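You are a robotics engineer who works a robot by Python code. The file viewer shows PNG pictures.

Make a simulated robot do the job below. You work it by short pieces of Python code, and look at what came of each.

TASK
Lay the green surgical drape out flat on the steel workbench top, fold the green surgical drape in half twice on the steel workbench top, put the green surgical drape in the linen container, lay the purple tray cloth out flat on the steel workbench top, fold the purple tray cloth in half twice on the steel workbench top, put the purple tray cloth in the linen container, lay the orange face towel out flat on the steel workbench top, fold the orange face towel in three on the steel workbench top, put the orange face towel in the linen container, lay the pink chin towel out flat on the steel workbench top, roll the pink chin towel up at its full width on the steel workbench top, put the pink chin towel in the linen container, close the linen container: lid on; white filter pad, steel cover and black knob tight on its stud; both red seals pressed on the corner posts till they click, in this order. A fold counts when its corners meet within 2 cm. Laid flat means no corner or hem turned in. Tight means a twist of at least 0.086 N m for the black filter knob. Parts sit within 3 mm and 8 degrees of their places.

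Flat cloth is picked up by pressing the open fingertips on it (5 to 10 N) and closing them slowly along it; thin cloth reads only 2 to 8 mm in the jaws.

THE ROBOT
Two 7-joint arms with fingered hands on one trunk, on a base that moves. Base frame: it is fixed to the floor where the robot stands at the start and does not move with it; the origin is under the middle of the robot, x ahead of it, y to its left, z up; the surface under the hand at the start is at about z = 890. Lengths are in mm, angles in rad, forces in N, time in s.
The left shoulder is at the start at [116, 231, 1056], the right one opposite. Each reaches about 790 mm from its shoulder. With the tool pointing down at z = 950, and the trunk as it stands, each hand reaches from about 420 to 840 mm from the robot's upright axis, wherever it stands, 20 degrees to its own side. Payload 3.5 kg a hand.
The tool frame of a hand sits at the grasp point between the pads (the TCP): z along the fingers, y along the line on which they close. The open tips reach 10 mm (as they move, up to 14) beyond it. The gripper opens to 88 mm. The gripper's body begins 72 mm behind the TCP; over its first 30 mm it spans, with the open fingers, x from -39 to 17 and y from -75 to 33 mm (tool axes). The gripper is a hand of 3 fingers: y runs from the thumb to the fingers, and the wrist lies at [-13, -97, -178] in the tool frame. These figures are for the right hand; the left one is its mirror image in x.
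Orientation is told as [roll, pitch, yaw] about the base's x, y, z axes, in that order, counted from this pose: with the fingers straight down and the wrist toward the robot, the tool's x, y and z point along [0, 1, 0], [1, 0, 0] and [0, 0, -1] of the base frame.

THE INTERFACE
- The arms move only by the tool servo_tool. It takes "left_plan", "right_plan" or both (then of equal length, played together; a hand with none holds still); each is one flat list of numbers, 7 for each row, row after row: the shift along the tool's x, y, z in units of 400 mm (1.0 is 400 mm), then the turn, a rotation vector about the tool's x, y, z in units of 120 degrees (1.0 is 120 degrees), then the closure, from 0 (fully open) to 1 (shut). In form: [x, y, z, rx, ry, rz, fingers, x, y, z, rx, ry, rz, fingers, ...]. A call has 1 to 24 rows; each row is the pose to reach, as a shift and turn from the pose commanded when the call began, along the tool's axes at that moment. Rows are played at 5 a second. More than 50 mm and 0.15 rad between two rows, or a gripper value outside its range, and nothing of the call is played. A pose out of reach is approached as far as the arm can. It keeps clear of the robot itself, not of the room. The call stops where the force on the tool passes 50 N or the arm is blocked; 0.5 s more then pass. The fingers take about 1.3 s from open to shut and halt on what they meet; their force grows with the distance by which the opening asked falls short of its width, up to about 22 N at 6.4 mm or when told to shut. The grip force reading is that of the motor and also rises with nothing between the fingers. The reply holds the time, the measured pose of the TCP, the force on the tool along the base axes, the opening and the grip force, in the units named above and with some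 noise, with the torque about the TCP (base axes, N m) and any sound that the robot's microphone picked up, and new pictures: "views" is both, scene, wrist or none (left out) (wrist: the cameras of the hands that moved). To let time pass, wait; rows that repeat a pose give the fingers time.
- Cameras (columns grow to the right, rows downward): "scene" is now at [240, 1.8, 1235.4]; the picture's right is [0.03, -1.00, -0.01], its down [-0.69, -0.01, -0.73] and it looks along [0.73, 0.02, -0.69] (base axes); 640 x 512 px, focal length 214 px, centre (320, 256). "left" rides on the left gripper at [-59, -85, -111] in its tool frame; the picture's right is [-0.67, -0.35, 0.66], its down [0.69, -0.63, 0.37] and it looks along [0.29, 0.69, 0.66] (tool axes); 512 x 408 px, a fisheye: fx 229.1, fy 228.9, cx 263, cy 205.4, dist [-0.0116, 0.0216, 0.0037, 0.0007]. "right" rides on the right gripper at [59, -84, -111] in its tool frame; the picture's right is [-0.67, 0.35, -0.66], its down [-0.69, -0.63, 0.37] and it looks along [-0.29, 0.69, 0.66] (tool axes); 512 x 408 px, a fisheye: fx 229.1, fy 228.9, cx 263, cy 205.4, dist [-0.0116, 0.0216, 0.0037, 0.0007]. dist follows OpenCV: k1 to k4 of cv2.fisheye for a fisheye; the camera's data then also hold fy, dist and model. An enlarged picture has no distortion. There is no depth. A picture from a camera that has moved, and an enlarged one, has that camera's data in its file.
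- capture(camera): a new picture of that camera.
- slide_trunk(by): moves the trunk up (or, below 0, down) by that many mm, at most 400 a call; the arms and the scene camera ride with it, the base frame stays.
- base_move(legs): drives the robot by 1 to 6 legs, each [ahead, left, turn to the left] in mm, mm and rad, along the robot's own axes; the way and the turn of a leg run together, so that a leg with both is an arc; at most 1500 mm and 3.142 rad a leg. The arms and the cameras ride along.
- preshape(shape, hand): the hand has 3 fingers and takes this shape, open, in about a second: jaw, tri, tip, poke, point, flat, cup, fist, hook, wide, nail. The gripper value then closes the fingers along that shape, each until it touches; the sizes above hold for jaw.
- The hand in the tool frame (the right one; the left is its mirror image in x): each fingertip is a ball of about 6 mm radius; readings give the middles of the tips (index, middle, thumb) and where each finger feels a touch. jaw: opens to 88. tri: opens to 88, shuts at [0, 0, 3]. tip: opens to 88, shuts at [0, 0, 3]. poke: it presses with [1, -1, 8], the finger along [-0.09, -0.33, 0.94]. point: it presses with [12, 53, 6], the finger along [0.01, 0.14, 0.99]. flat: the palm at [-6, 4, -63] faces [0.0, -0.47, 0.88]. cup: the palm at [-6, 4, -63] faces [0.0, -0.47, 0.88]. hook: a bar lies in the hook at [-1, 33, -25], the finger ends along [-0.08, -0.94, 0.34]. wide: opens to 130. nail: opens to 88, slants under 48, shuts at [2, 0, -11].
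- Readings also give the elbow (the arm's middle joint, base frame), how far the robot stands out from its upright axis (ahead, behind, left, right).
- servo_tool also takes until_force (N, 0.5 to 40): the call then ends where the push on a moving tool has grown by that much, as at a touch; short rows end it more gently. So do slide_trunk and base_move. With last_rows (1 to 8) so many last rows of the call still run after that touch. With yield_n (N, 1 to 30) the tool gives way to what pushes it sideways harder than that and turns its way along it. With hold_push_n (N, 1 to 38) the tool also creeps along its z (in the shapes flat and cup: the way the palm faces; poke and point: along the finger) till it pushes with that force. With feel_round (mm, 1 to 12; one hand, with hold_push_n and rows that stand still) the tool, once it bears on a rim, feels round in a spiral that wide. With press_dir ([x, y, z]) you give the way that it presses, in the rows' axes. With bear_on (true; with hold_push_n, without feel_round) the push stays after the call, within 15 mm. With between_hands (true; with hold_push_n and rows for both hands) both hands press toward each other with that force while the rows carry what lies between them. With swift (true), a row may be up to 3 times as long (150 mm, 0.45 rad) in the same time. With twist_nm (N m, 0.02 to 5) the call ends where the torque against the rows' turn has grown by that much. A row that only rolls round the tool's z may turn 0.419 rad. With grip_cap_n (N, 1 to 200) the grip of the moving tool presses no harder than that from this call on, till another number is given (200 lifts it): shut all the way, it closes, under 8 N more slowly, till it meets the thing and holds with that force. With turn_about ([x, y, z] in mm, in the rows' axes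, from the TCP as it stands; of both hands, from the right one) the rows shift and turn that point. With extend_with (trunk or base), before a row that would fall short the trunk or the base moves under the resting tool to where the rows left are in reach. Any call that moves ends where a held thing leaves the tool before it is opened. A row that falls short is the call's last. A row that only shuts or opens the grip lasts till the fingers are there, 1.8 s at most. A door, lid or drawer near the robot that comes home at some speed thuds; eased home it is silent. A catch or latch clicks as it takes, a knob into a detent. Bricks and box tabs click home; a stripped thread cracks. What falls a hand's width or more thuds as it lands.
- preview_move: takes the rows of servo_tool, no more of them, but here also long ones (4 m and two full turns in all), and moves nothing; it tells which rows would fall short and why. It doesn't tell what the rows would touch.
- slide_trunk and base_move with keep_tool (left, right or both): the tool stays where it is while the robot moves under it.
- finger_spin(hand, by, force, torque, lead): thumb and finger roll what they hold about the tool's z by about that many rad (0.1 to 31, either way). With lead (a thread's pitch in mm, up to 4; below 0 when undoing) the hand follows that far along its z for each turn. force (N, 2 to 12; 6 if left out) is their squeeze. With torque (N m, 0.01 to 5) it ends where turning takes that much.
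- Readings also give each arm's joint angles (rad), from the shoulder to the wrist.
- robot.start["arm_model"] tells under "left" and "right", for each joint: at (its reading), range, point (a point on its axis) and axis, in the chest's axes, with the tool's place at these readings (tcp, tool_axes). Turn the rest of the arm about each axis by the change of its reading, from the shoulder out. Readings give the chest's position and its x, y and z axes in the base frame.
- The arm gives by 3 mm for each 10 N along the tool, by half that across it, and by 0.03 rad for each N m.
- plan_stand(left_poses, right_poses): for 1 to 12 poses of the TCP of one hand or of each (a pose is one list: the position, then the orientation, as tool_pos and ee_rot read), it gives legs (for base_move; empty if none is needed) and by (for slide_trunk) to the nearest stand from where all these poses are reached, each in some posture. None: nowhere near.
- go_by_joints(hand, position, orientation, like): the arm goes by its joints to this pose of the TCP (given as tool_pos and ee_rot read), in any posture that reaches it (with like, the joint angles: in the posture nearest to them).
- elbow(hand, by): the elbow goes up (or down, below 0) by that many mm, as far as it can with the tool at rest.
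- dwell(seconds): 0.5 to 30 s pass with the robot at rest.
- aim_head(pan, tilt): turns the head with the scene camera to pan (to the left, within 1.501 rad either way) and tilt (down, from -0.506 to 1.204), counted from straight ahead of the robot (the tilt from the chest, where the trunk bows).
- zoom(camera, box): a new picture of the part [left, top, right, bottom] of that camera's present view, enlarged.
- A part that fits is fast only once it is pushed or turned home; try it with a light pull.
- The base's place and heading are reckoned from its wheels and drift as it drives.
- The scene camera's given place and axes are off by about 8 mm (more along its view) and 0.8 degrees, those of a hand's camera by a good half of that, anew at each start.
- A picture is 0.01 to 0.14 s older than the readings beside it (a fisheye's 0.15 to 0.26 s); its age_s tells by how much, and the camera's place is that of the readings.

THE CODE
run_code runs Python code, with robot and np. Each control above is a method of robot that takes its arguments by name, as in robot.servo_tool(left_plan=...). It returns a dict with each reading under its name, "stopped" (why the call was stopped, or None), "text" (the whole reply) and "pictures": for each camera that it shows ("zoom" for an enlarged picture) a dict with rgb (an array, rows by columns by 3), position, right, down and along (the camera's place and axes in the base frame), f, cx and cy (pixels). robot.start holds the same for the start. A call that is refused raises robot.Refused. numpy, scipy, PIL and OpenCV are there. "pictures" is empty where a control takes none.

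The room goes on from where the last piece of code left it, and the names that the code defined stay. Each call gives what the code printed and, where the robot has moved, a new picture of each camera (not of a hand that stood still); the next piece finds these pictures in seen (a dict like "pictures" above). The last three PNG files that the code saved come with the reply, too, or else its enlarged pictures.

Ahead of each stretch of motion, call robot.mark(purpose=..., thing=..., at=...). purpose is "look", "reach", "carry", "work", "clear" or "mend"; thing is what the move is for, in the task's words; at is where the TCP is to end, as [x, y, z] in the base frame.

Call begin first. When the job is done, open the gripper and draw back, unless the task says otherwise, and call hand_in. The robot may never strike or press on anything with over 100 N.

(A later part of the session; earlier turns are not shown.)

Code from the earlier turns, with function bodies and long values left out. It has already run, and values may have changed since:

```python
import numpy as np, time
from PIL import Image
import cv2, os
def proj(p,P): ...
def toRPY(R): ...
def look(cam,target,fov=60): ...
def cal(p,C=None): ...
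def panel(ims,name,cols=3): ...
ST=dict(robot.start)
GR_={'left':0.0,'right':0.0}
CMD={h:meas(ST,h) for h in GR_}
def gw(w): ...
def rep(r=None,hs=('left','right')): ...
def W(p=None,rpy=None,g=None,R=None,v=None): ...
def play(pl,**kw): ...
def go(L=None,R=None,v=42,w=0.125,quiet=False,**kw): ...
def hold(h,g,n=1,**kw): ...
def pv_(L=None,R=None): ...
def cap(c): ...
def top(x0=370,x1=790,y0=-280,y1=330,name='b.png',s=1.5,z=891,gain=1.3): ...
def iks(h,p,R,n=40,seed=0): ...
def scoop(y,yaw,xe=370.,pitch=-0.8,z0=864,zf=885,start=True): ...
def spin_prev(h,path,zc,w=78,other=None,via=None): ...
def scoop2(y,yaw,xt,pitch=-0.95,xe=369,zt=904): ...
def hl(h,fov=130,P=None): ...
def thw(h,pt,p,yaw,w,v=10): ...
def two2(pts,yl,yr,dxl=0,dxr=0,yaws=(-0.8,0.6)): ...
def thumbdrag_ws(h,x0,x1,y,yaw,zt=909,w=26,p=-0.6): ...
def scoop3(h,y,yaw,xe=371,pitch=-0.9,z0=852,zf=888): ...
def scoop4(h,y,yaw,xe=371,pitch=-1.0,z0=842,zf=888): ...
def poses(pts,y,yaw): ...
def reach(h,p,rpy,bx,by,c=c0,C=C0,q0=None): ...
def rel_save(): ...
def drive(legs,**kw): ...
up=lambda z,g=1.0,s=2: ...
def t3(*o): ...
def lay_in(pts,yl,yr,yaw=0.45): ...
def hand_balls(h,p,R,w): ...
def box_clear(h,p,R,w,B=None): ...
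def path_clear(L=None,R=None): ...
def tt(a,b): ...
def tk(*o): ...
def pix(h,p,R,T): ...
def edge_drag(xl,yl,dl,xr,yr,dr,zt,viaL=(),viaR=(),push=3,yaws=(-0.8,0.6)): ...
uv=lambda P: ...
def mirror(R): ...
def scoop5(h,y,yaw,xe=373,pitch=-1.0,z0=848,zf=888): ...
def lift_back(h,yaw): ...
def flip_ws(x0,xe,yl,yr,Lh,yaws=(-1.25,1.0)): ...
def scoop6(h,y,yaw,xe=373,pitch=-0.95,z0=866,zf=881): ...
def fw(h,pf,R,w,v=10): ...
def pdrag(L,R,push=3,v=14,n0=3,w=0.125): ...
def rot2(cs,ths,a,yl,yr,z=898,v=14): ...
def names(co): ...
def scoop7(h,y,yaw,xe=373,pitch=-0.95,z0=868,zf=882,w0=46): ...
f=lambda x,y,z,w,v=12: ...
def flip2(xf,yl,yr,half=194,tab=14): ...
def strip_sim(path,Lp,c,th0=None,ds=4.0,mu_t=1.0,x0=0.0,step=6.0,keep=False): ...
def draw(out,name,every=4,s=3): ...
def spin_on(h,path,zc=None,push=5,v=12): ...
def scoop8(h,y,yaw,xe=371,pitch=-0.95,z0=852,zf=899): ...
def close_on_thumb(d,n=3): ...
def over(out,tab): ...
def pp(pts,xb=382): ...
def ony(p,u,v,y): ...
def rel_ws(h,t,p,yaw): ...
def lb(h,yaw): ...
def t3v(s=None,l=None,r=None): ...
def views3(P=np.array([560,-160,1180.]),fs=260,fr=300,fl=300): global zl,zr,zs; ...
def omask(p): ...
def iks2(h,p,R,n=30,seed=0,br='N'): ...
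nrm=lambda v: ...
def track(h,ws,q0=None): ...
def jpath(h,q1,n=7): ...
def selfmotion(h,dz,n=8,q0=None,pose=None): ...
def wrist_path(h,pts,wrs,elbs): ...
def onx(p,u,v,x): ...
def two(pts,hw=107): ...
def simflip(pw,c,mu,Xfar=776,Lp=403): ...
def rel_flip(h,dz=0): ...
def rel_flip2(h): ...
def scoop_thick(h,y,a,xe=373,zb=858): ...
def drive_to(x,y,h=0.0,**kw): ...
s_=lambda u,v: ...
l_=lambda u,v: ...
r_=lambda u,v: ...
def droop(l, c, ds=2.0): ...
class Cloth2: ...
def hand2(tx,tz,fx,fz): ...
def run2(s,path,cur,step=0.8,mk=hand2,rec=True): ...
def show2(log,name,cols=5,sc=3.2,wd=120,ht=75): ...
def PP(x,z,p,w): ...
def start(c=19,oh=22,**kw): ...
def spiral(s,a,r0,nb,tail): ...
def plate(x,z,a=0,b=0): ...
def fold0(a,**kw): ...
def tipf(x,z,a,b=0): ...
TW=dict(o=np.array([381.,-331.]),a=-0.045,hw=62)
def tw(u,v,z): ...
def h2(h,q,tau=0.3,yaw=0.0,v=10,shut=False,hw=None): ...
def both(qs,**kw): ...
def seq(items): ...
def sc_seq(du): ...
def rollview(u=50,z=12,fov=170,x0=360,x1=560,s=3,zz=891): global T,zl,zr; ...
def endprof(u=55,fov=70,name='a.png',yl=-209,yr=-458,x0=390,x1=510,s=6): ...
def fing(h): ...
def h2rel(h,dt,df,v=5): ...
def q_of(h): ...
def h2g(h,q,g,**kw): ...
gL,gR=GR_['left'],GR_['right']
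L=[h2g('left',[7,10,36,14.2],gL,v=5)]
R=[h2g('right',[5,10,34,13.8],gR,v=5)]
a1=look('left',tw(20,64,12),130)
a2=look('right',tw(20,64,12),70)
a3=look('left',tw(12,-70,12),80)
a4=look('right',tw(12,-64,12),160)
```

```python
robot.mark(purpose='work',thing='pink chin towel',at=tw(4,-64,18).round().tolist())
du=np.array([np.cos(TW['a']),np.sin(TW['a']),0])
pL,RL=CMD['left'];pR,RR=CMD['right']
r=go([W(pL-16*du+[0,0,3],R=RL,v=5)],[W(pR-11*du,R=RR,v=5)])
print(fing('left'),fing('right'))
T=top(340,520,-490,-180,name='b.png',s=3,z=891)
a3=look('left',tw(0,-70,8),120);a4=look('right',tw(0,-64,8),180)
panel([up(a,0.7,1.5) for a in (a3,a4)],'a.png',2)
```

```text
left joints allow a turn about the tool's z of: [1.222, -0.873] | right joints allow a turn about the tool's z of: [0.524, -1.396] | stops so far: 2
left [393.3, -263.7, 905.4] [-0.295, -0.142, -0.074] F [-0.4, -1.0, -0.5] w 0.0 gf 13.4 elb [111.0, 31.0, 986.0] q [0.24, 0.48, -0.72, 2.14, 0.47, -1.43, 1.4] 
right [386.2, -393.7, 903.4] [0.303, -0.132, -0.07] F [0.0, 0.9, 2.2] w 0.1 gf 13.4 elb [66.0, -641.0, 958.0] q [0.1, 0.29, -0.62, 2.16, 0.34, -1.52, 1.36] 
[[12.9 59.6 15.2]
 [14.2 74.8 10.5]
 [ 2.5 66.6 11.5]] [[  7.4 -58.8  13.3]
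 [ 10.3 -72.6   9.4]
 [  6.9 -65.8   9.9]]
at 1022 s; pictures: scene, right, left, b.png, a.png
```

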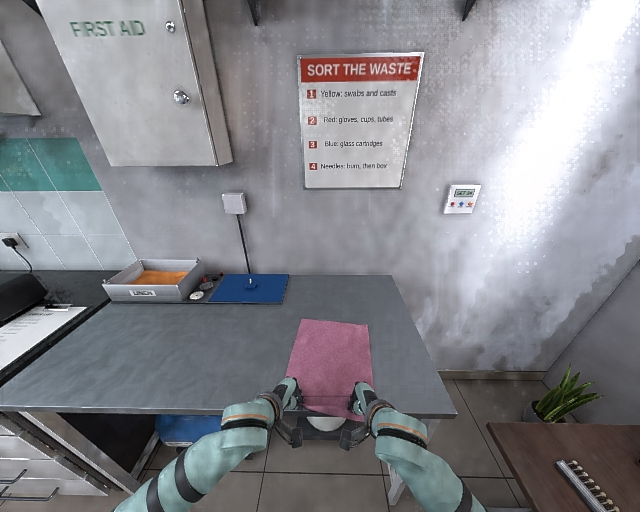

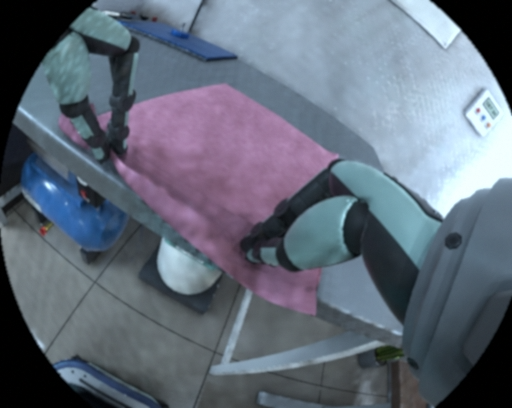

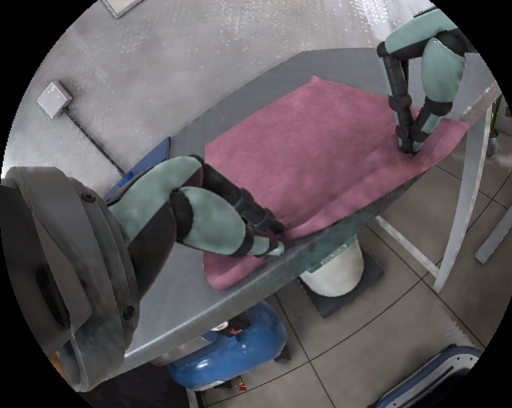

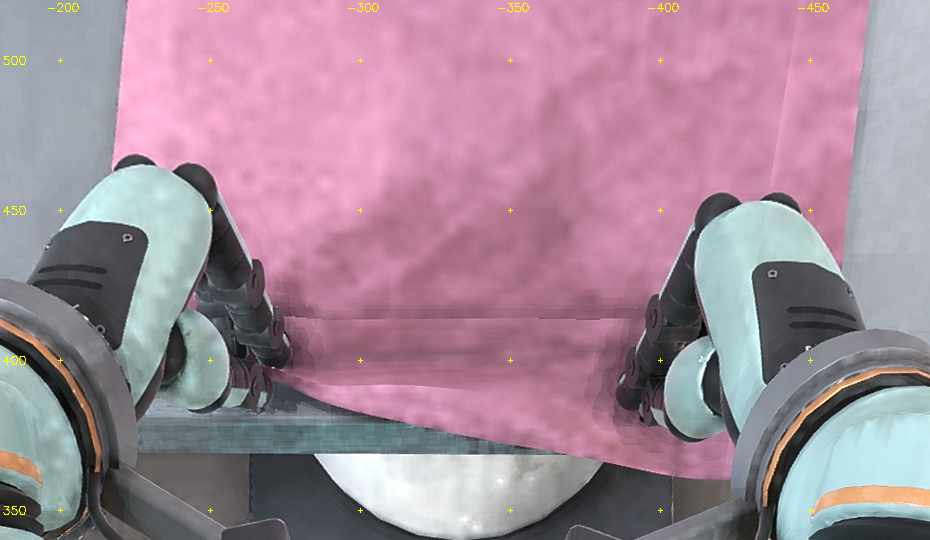

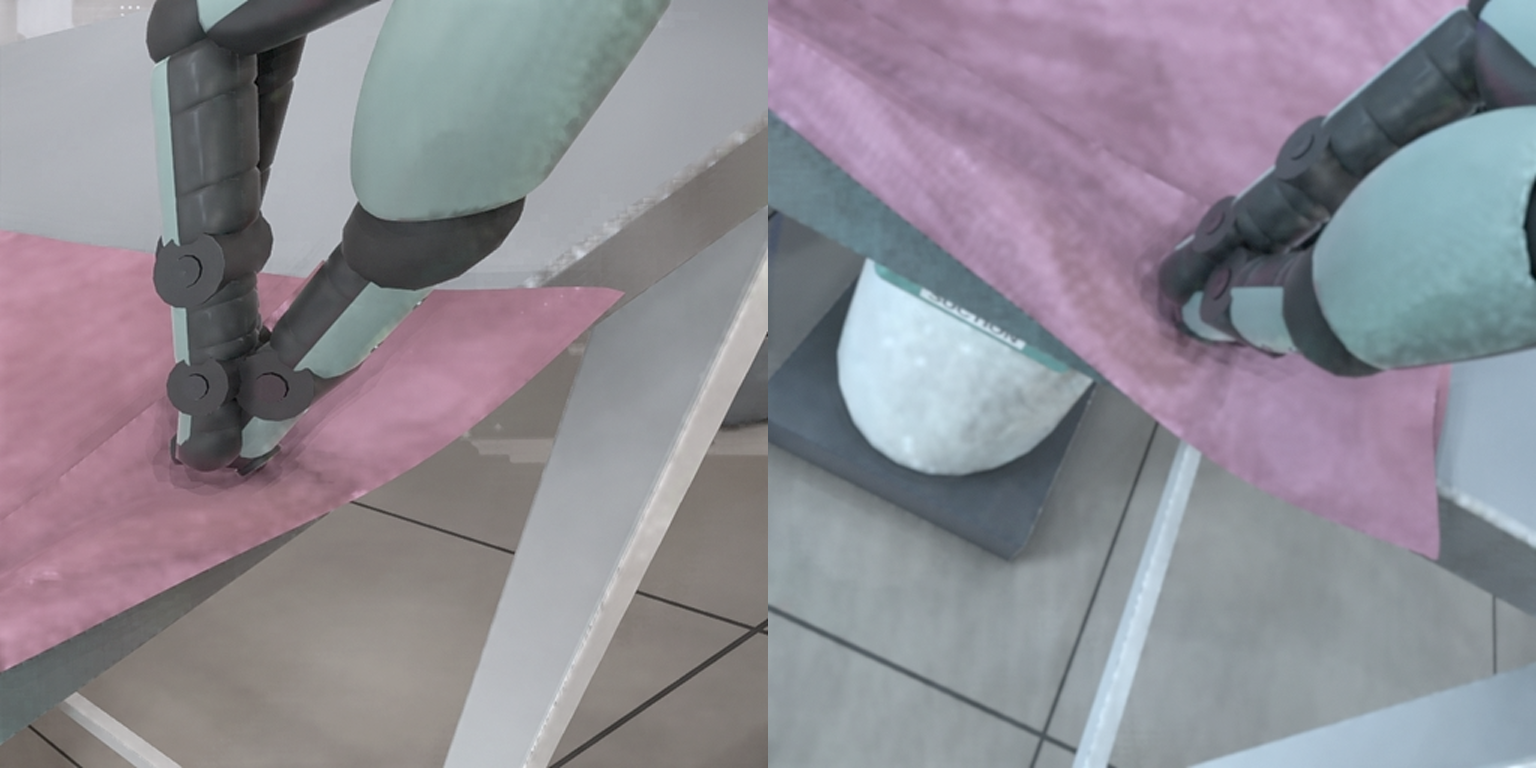

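```python
def scoopR(tau=.22,yaw=.22,ut=-5):
    k1=dict(tau=tau,yaw=yaw)
    return [h2('right',q,v=v_,**k_) for q,v_,k_ in (([0,20,16,25],12,dict(tau=.3,yaw=0.03)),([-24,14,4,32],18,dict(tau=.26,yaw=.12)),([-31,-8,2,22],16,k1),([ut-8,-13,ut+21,22],12,k1),([ut,-11,ut+28,22],8,k1),([ut,7,ut+19,27],8,k1))]
R=scoopR();print([toRPY(w_['R']).round(2) for w_ in R]);print(pv_(None,R))
```

```text
[array([ 0.3, -0.3, -0. ]), array([ 0.3, -0.6,  0.1]), array([ 0.2, -0.7,  0.1]), array([ 0.2, -0.9,  0.1]), array([ 0.2, -0.9,  0.1]), array([ 0.2, -0.8,  0.1])]
(True, 10, 'every row is in reach')
at 1022 s; pictures: scene
```

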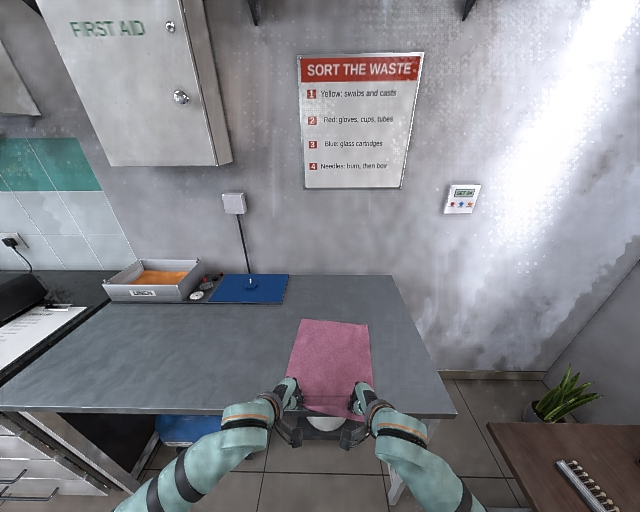

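```python
R=scoopR()
for w_ in R: w_['v']=min(w_['v'],12)
r=go(None,R)
print(fing('left'),fing('right'))
T=top(340,520,-490,-180,name='b.png',s=3,z=891)
a3=look('left',tw(0,-64,12),110);a4=look('right',tw(0,-64,12),180)
panel([up(a,0.7,1.5) for a in (a3,a4)],'a.png',2)
```

```text
right joints allow a turn about the tool's z of: [0.698, -2.967] | stops so far: 2
right [380.5, -393.6, 906.8] [0.229, -0.809, 0.147] F [-0.5, -0.1, 0.8] w 12.5 gf 0.2 elb [4.0, -682.0, 974.0] q [-0.09, 0.46, -0.78, 2.04, -0.93, -0.62, 1.64] 
[[11.3 59.6 14.7]
 [12.6 74.7 10. ]
 [ 0.9 66.6 11. ]] [[ 14.4 -56.3  25.3]
 [ 18.5 -69.7  24.5]
 [ -3.9 -65.1   5.6]]
at 1025 s; pictures: scene, right, b.png, a.png
```

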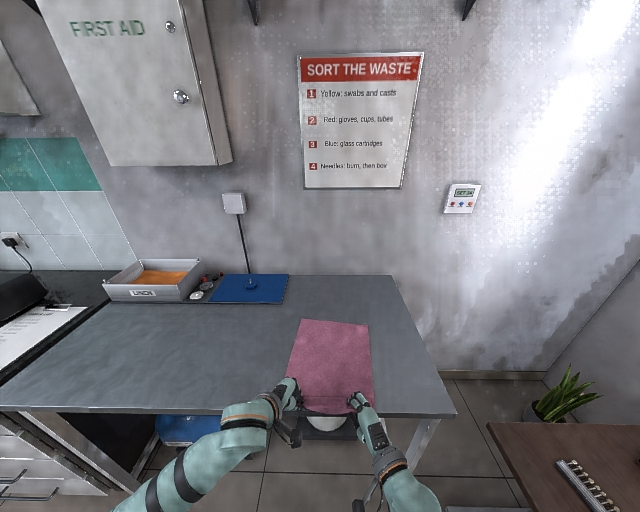

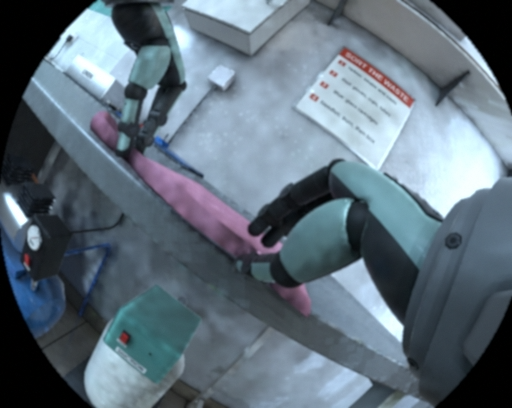

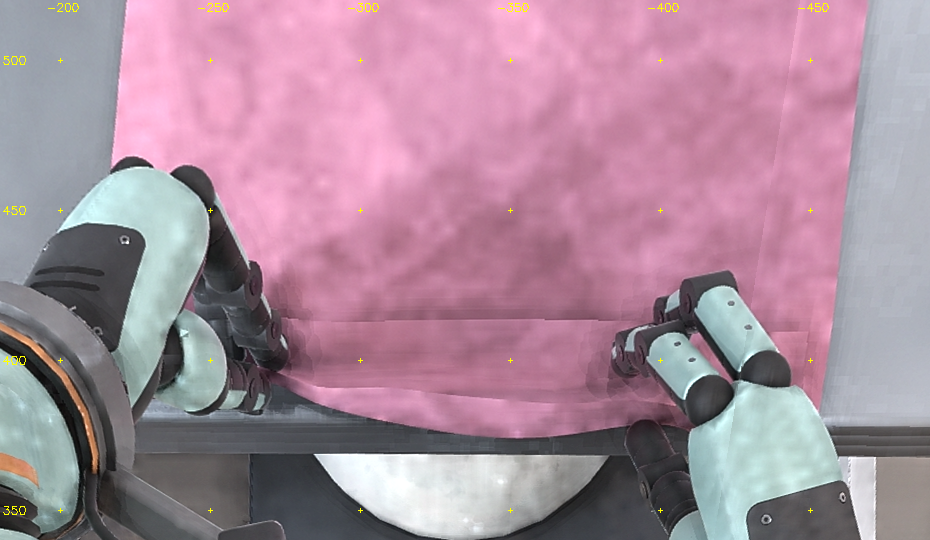

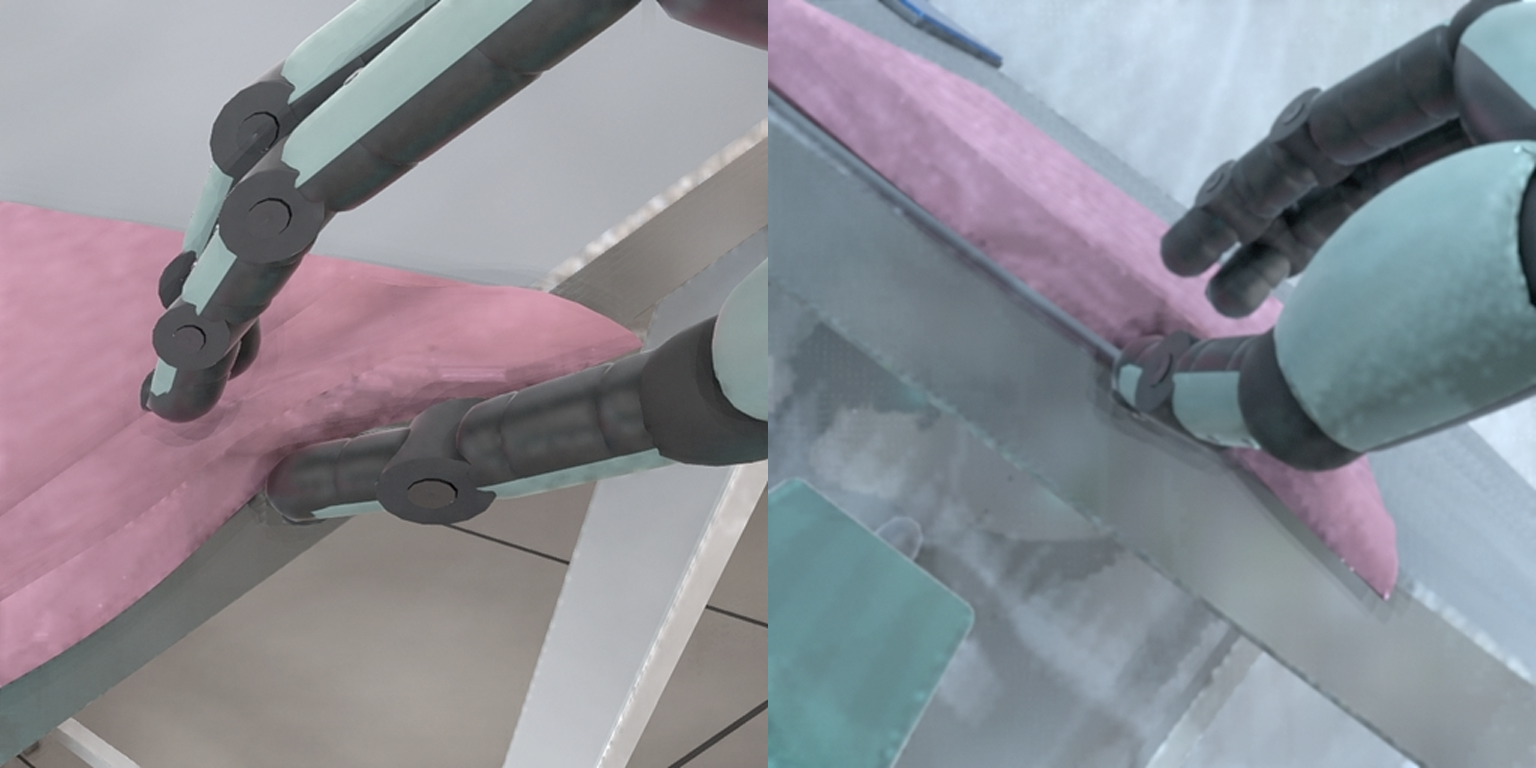

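```python
def backview(cam,x=385,y0=-470,y1=-200,z0=870,z1=930,s=5,P=None,fov=260,g=0.75):
    z_=cal(look(cam,P if P is not None else [x,(y0+y1)/2,900],fov));ys=np.arange(y1,y0,-1/s);zs_=np.arange(z1,z0,-1/s);Yg,Zg=np.meshgrid(ys,zs_)
    uv=proj(z_,np.stack([np.full(Yg.size,x),Yg.ravel(),Zg.ravel()],1)).reshape(*Yg.shape,2).astype(np.float32)
    im=cv2.remap(np.ascontiguousarray(z_['rgb']),uv[...,0],uv[...,1],cv2.INTER_CUBIC);im=(255*(im/255.)**g).astype(np.uint8)
    for y in range(int(np.ceil(y0/20)*20),y1,20):
        for zz in(889,899,909,919): cv2.circle(im,(int((y1-y)*s),int((z1-zz)*s)),2 if zz==889 else 1,(255,255,0),-1)
        cv2.putText(im,str(y),(int((y1-y)*s)-18,im.shape[0]-8),0,0.45,(255,255,0),1)
    return im
print(cap('right')['position'],cap('left')['position'])
i1=backview('right',x=383,P=[383,-350,900],fov=300)
a3=look('left',tw(5,-50,12),70);a4=look('right',tw(5,-45,12),130)
Image.fromarray(i1).save('c.png');panel([up(a,0.7,1.7) for a in (a3,a4)],'a.png',2)
T=top(350,450,-470,-300,name='b.png',s=6,z=903)
```

```text
[ 229.  -383.6  929.6] [ 290.2 -281.2 1014.2]
at 1025 s; pictures: c.png, a.png, b.png
```

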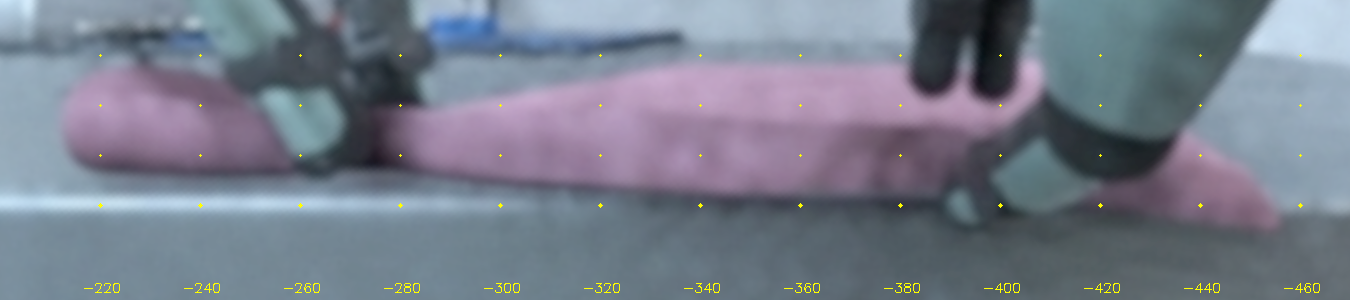

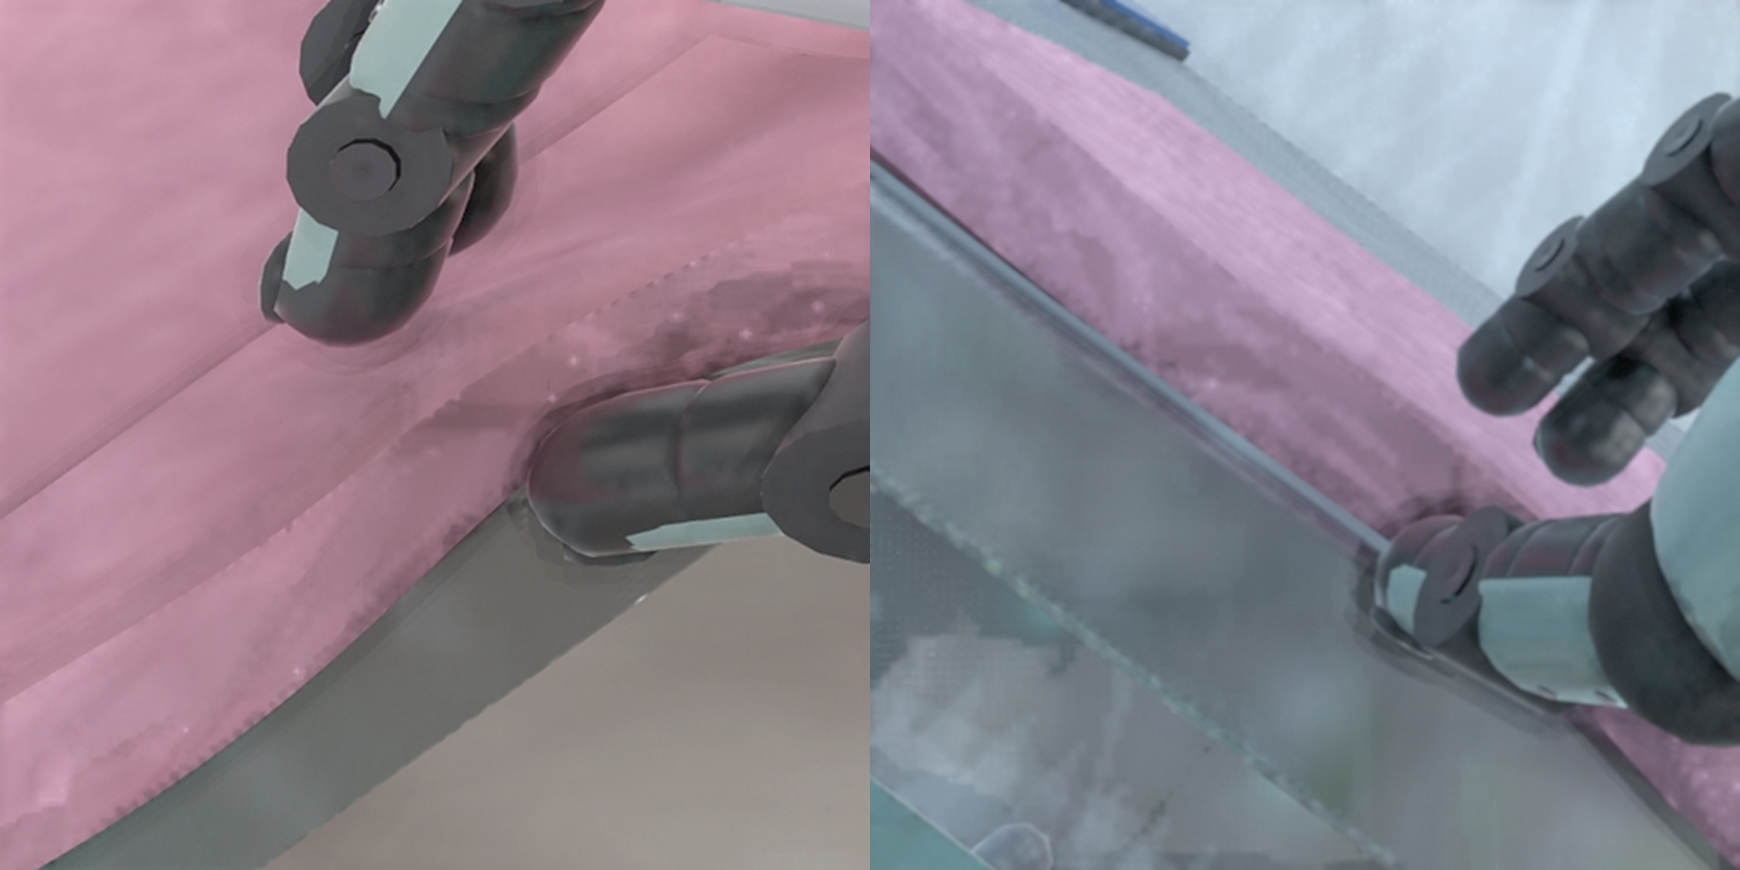

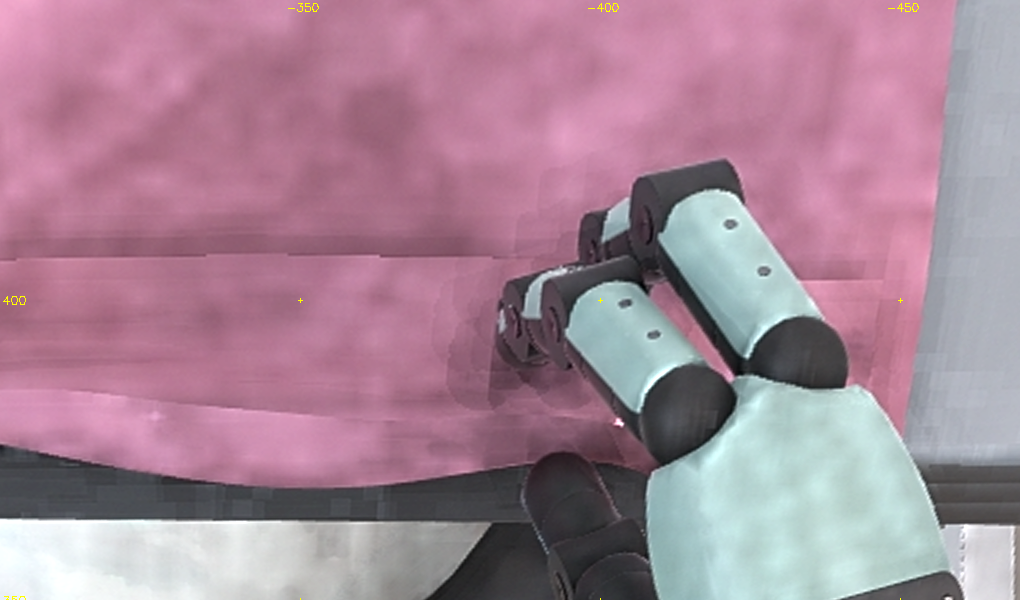

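```python
g0=GR_['right']
R=[h2g('right',[-3.5,6.5,20,21],g0,tau=.22,yaw=.12,v=8),h2g('right',[-2.5,7.5,22,13.5],g0,tau=.24,yaw=.05,v=5)]
r=go(None,R);print(fing('right'))
p,Rm=CMD['right']
r=play({'right':[(p-1.5*du,Rm,1.0),(p-3*du,Rm,1.0),(p-3*du,Rm,1.0),(p-3*du,Rm,1.0),(p-3*du,Rm,1.0)]});rep(r,['right'])
print(fing('left'),fing('right'))
a3=look('left',tw(5,-60,12),80);a4=look('right',tw(5,-55,12),150)
panel([up(a,0.7,1.7) for a in (a3,a4)],'a.png',2)
T=top(340,520,-490,-180,name='b.png',s=3,z=891)
```

```text
right joints allow a turn about the tool's z of: [0.524, -1.571] | stops so far: 2
right [386.0, -394.1, 900.6] [0.243, -0.239, -0.018] F [0.2, 0.3, 0.2] w 16.3 gf 0.1 elb [57.0, -641.0, 960.0] q [0.07, 0.3, -0.66, 2.15, 0.18, -1.41, 1.28] 
[[ 23.2 -58.1  11.6]
 [ 24.5 -71.9  10.2]
 [ -5.5 -63.7   5.9]]
right joints allow a turn about the tool's z of: [0.524, -1.571] | stops so far: 2
right [383.1, -393.5, 902.4] [0.244, -0.239, -0.02] F [-2.2, 0.8, 6.3] w 0.0 gf 13.0 elb [54.0, -639.0, 957.0] q [0.06, 0.3, -0.67, 2.17, 0.18, -1.41, 1.28] 
[[10.7 59.9 14.8]
 [12.1 75.  10.1]
 [ 0.4 66.9 11.1]] [[  5.4 -60.3  11.8]
 [ 16.1 -71.    9.2]
 [  0.5 -63.8   8.2]]
at 1028 s; pictures: scene, right, a.png, b.png
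```

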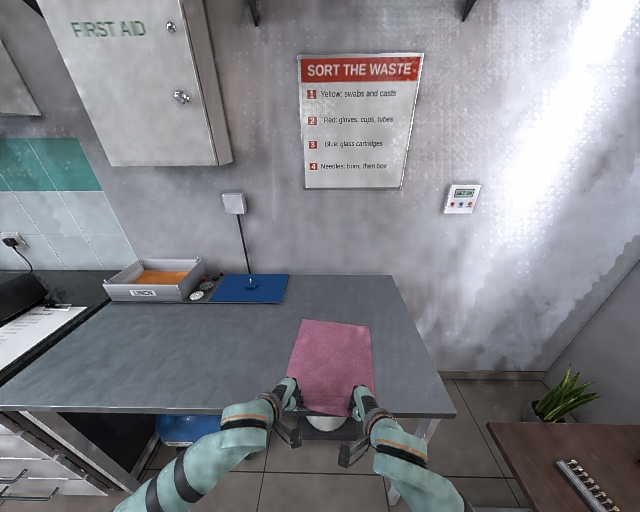

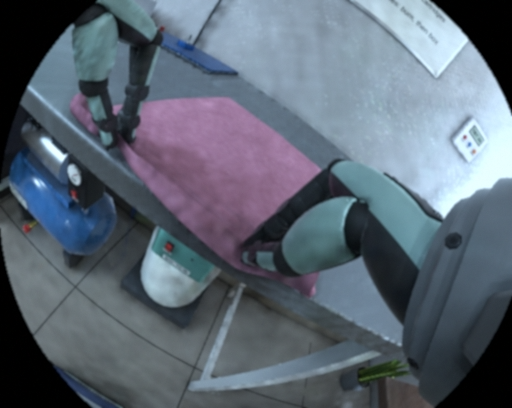

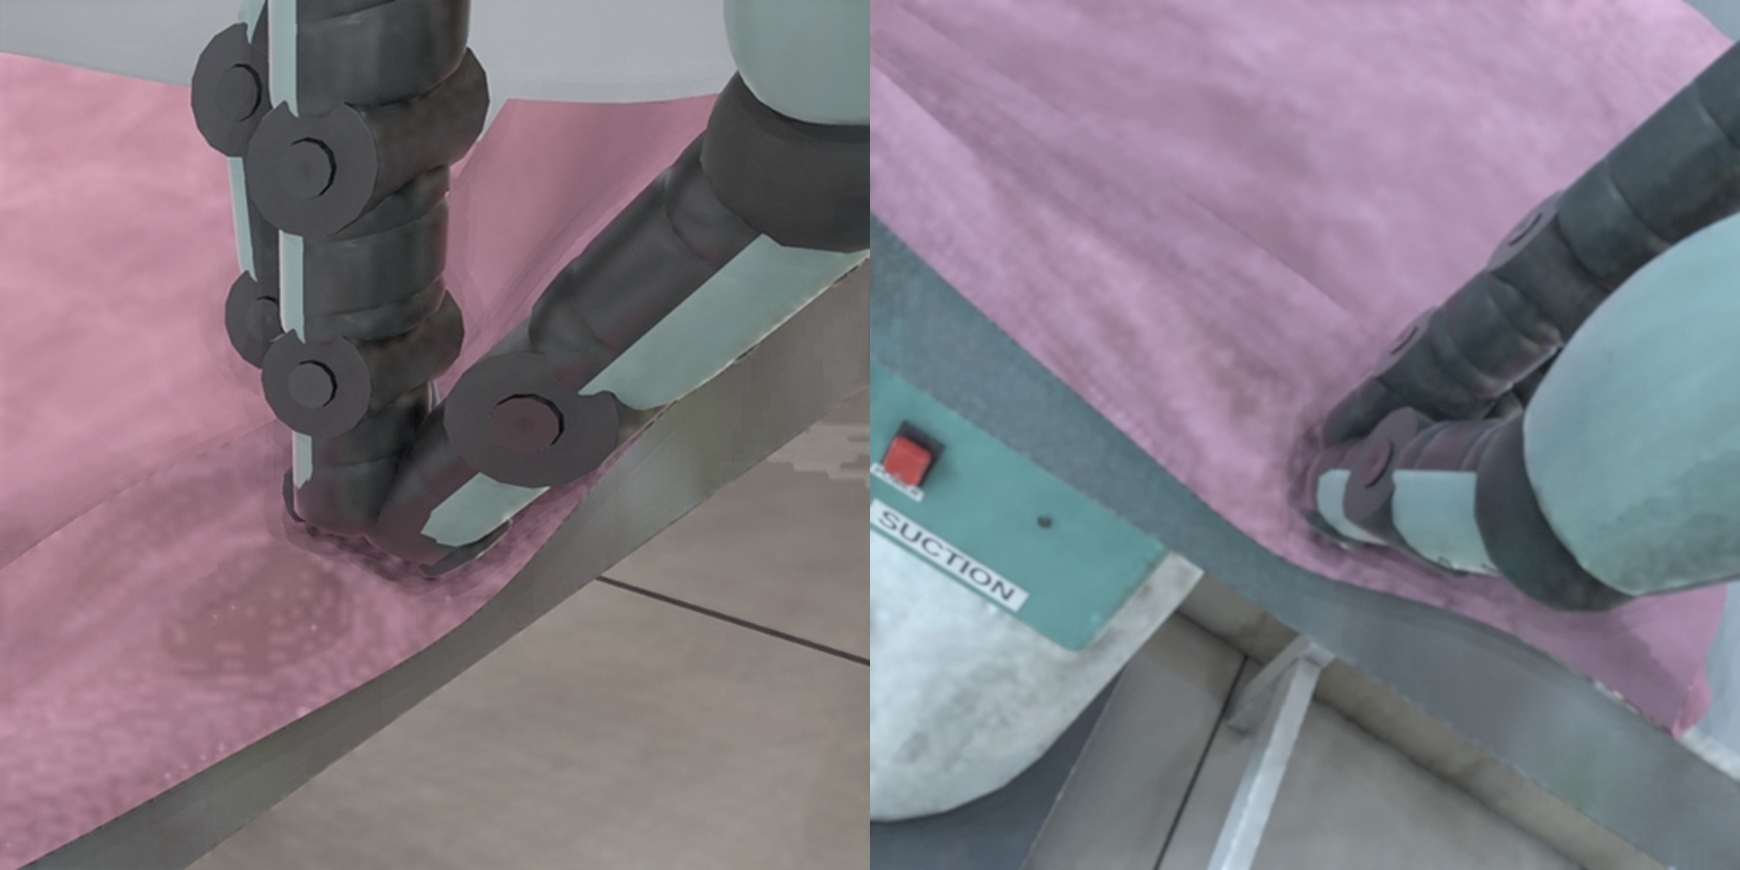

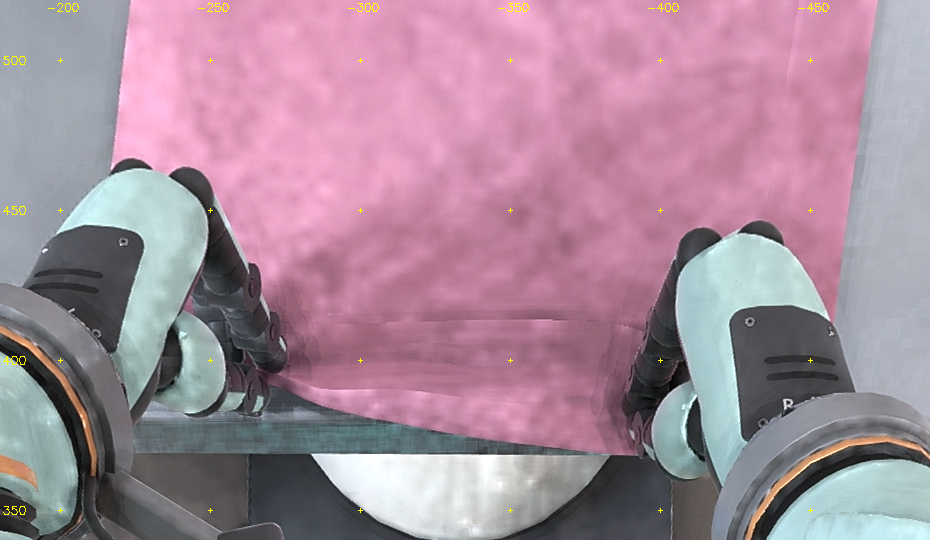

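```python
robot.mark(purpose='mend',thing='pink chin towel',at=tw(2,-64,18).round().tolist())
R=[h2('right',[-4,16,17,21],tau=.26,v=8),h2('right',[-22,13,30,21],v=12),h2('right',[-23,9,30,11.3],v=5)]
r=go(None,R);print(fing('right'))
pL,RL=CMD['left'];pR,RR=CMD['right']
if r['right_force'][2]>1.0:
    r=go([W(pL-10*du+[0,0,2],R=RL,v=5)],[W(pR-12*du,R=RR,v=5)]);print(fing('left'),fing('right'))
T=top(340,520,-490,-180,name='b.png',s=3,z=891)
a3=look('left',tw(0,-70,8),130);a4=look('right',tw(0,-64,8),200)
panel([up(a,0.7,1.5) for a in (a3,a4)],'a.png',2)
```

```text
right joints allow a turn about the tool's z of: [0.524, -5.411] | stops so far: 2
right [380.9, -394.0, 902.6] [0.307, -0.042, -0.074] F [-0.9, -1.5, 2.0] w 39.9 gf 0.0 elb [60.0, -612.0, 956.0] q [0.08, 0.2, -0.55, 2.15, 0.44, -1.63, 1.29] 
[[ 31.9 -58.3  13. ]
 [ 30.  -72.9   9.7]
 [-20.5 -63.4  10.6]]
left joints allow a turn about the tool's z of: [1.222, -0.873] | right joints allow a turn about the tool's z of: [0.524, -6.283] | stops so far: 2
left [382.7, -263.3, 905.9] [-0.293, -0.143, -0.076] F [0.3, -0.4, 0.5] w 0.0 gf 12.8 elb [102.0, 30.0, 986.0] q [0.22, 0.48, -0.72, 2.18, 0.46, -1.45, 1.41] 
right [369.4, -394.0, 902.7] [0.305, -0.049, -0.073] F [0.7, -0.2, 5.7] w 40.9 gf 0.1 elb [53.0, -616.0, 954.0] q [0.05, 0.21, -0.57, 2.18, 0.41, -1.63, 1.31] 
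[[ 2.2 59.3 15.7]
 [ 3.6 74.4 11. ]
 [-8.1 66.3 12. ]] [[ 18.9 -59.6  12.7]
 [ 21.1 -73.4   9.8]
 [-34.3 -64.3  10.8]]
at 1031 s; pictures: scene, right, left, b.png, a.png
```

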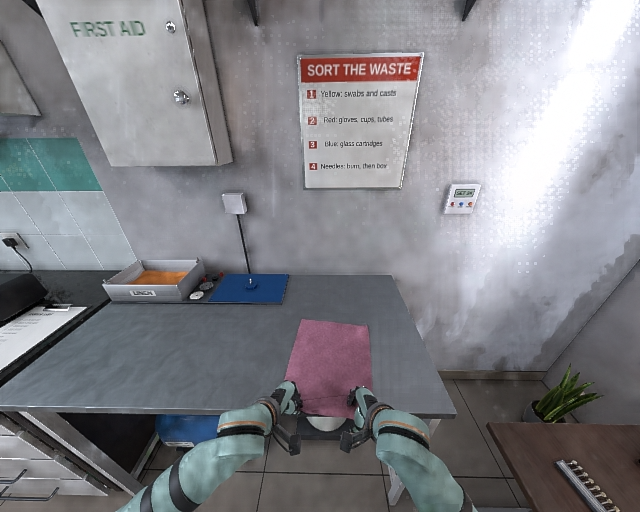

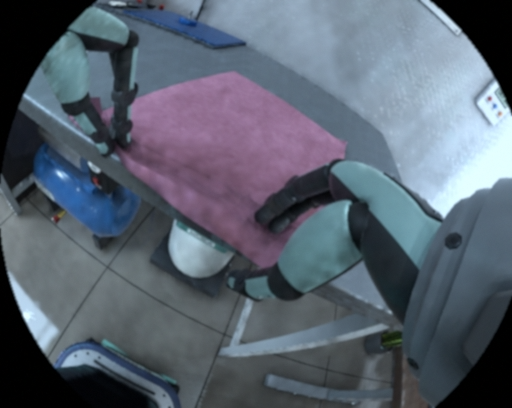

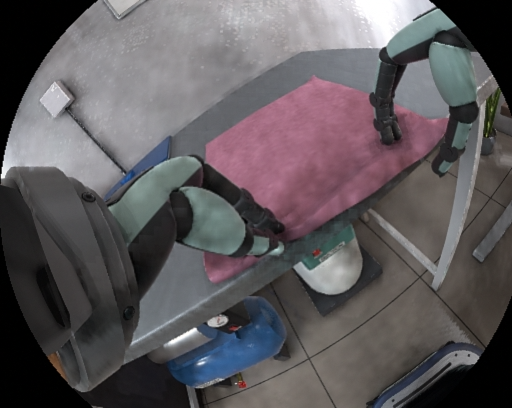

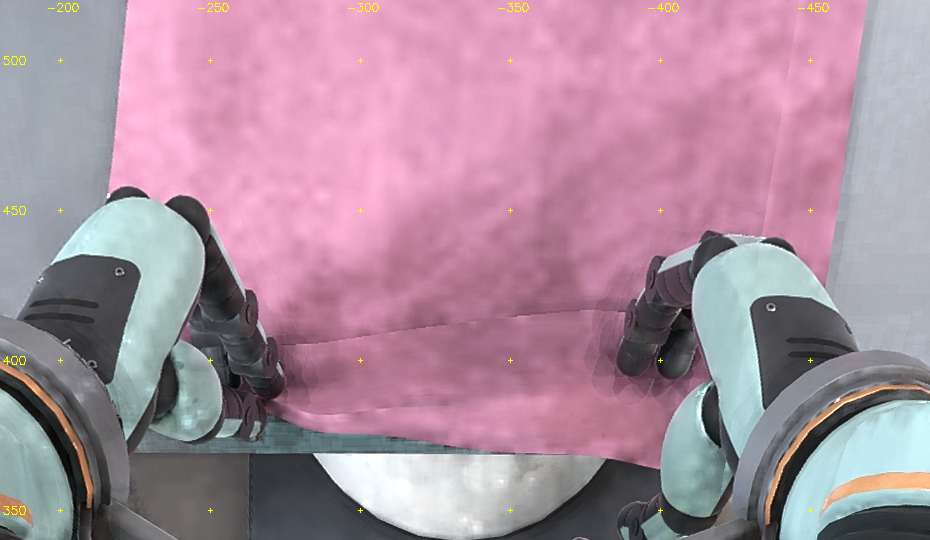

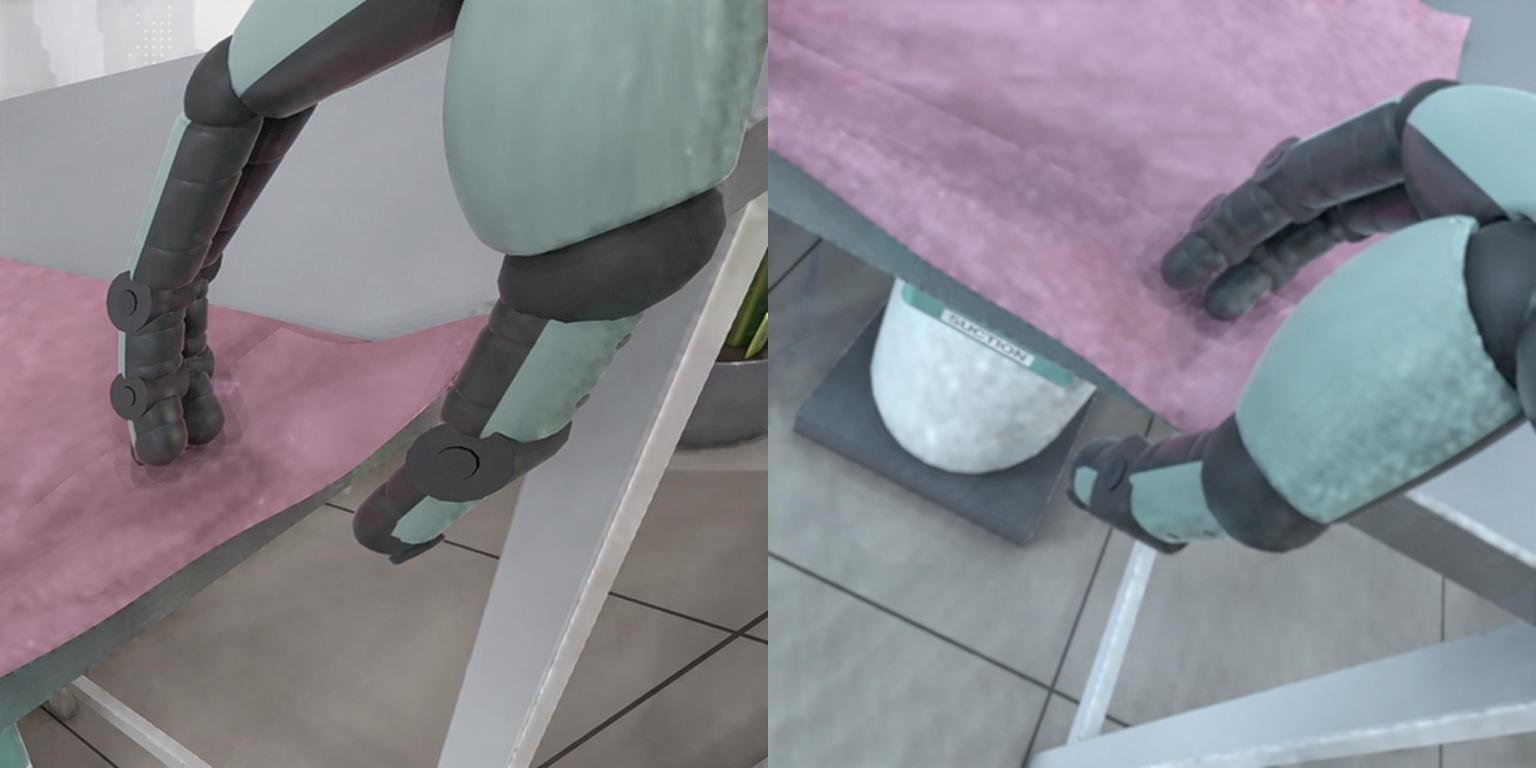

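```python
pL,RL=CMD['left'];pR,RR=CMD['right']
r=go([W(pL-3*du,R=RL,v=5)],[W(pR-11*du,R=RR,v=5)]);print(fing('left'),fing('right'))
T=top(330,520,-490,-180,name='b.png',s=3,z=891)
a3=look('left',tw(0,-70,8),130);a4=look('right',tw(0,-64,8),200)
panel([up(a,0.7,1.5) for a in (a3,a4)],'a.png',2)
```

```text
left joints allow a turn about the tool's z of: [1.222, -0.873] | right joints allow a turn about the tool's z of: [0.524, -6.283] | stops so far: 2
left [379.1, -262.8, 907.8] [-0.293, -0.143, -0.076] F [0.6, 0.4, 0.0] w 0.0 gf 12.6 elb [100.0, 32.0, 982.0] q [0.21, 0.48, -0.72, 2.19, 0.46, -1.45, 1.41] 
right [359.2, -393.9, 902.1] [0.305, -0.049, -0.073] F [1.0, -1.8, 5.3] w 39.8 gf 0.1 elb [39.0, -620.0, 957.0] q [0.02, 0.21, -0.59, 2.21, 0.4, -1.64, 1.31] 
[[ -1.4  59.5  17.6]
 [ -0.   74.7  12.9]
 [-11.7  66.6  13.9]] [[  8.8 -60.2  12.1]
 [  9.2 -74.4   7.5]
 [-44.5 -64.9  10.2]]
at 1032 s; pictures: scene, right, b.png, a.png
```

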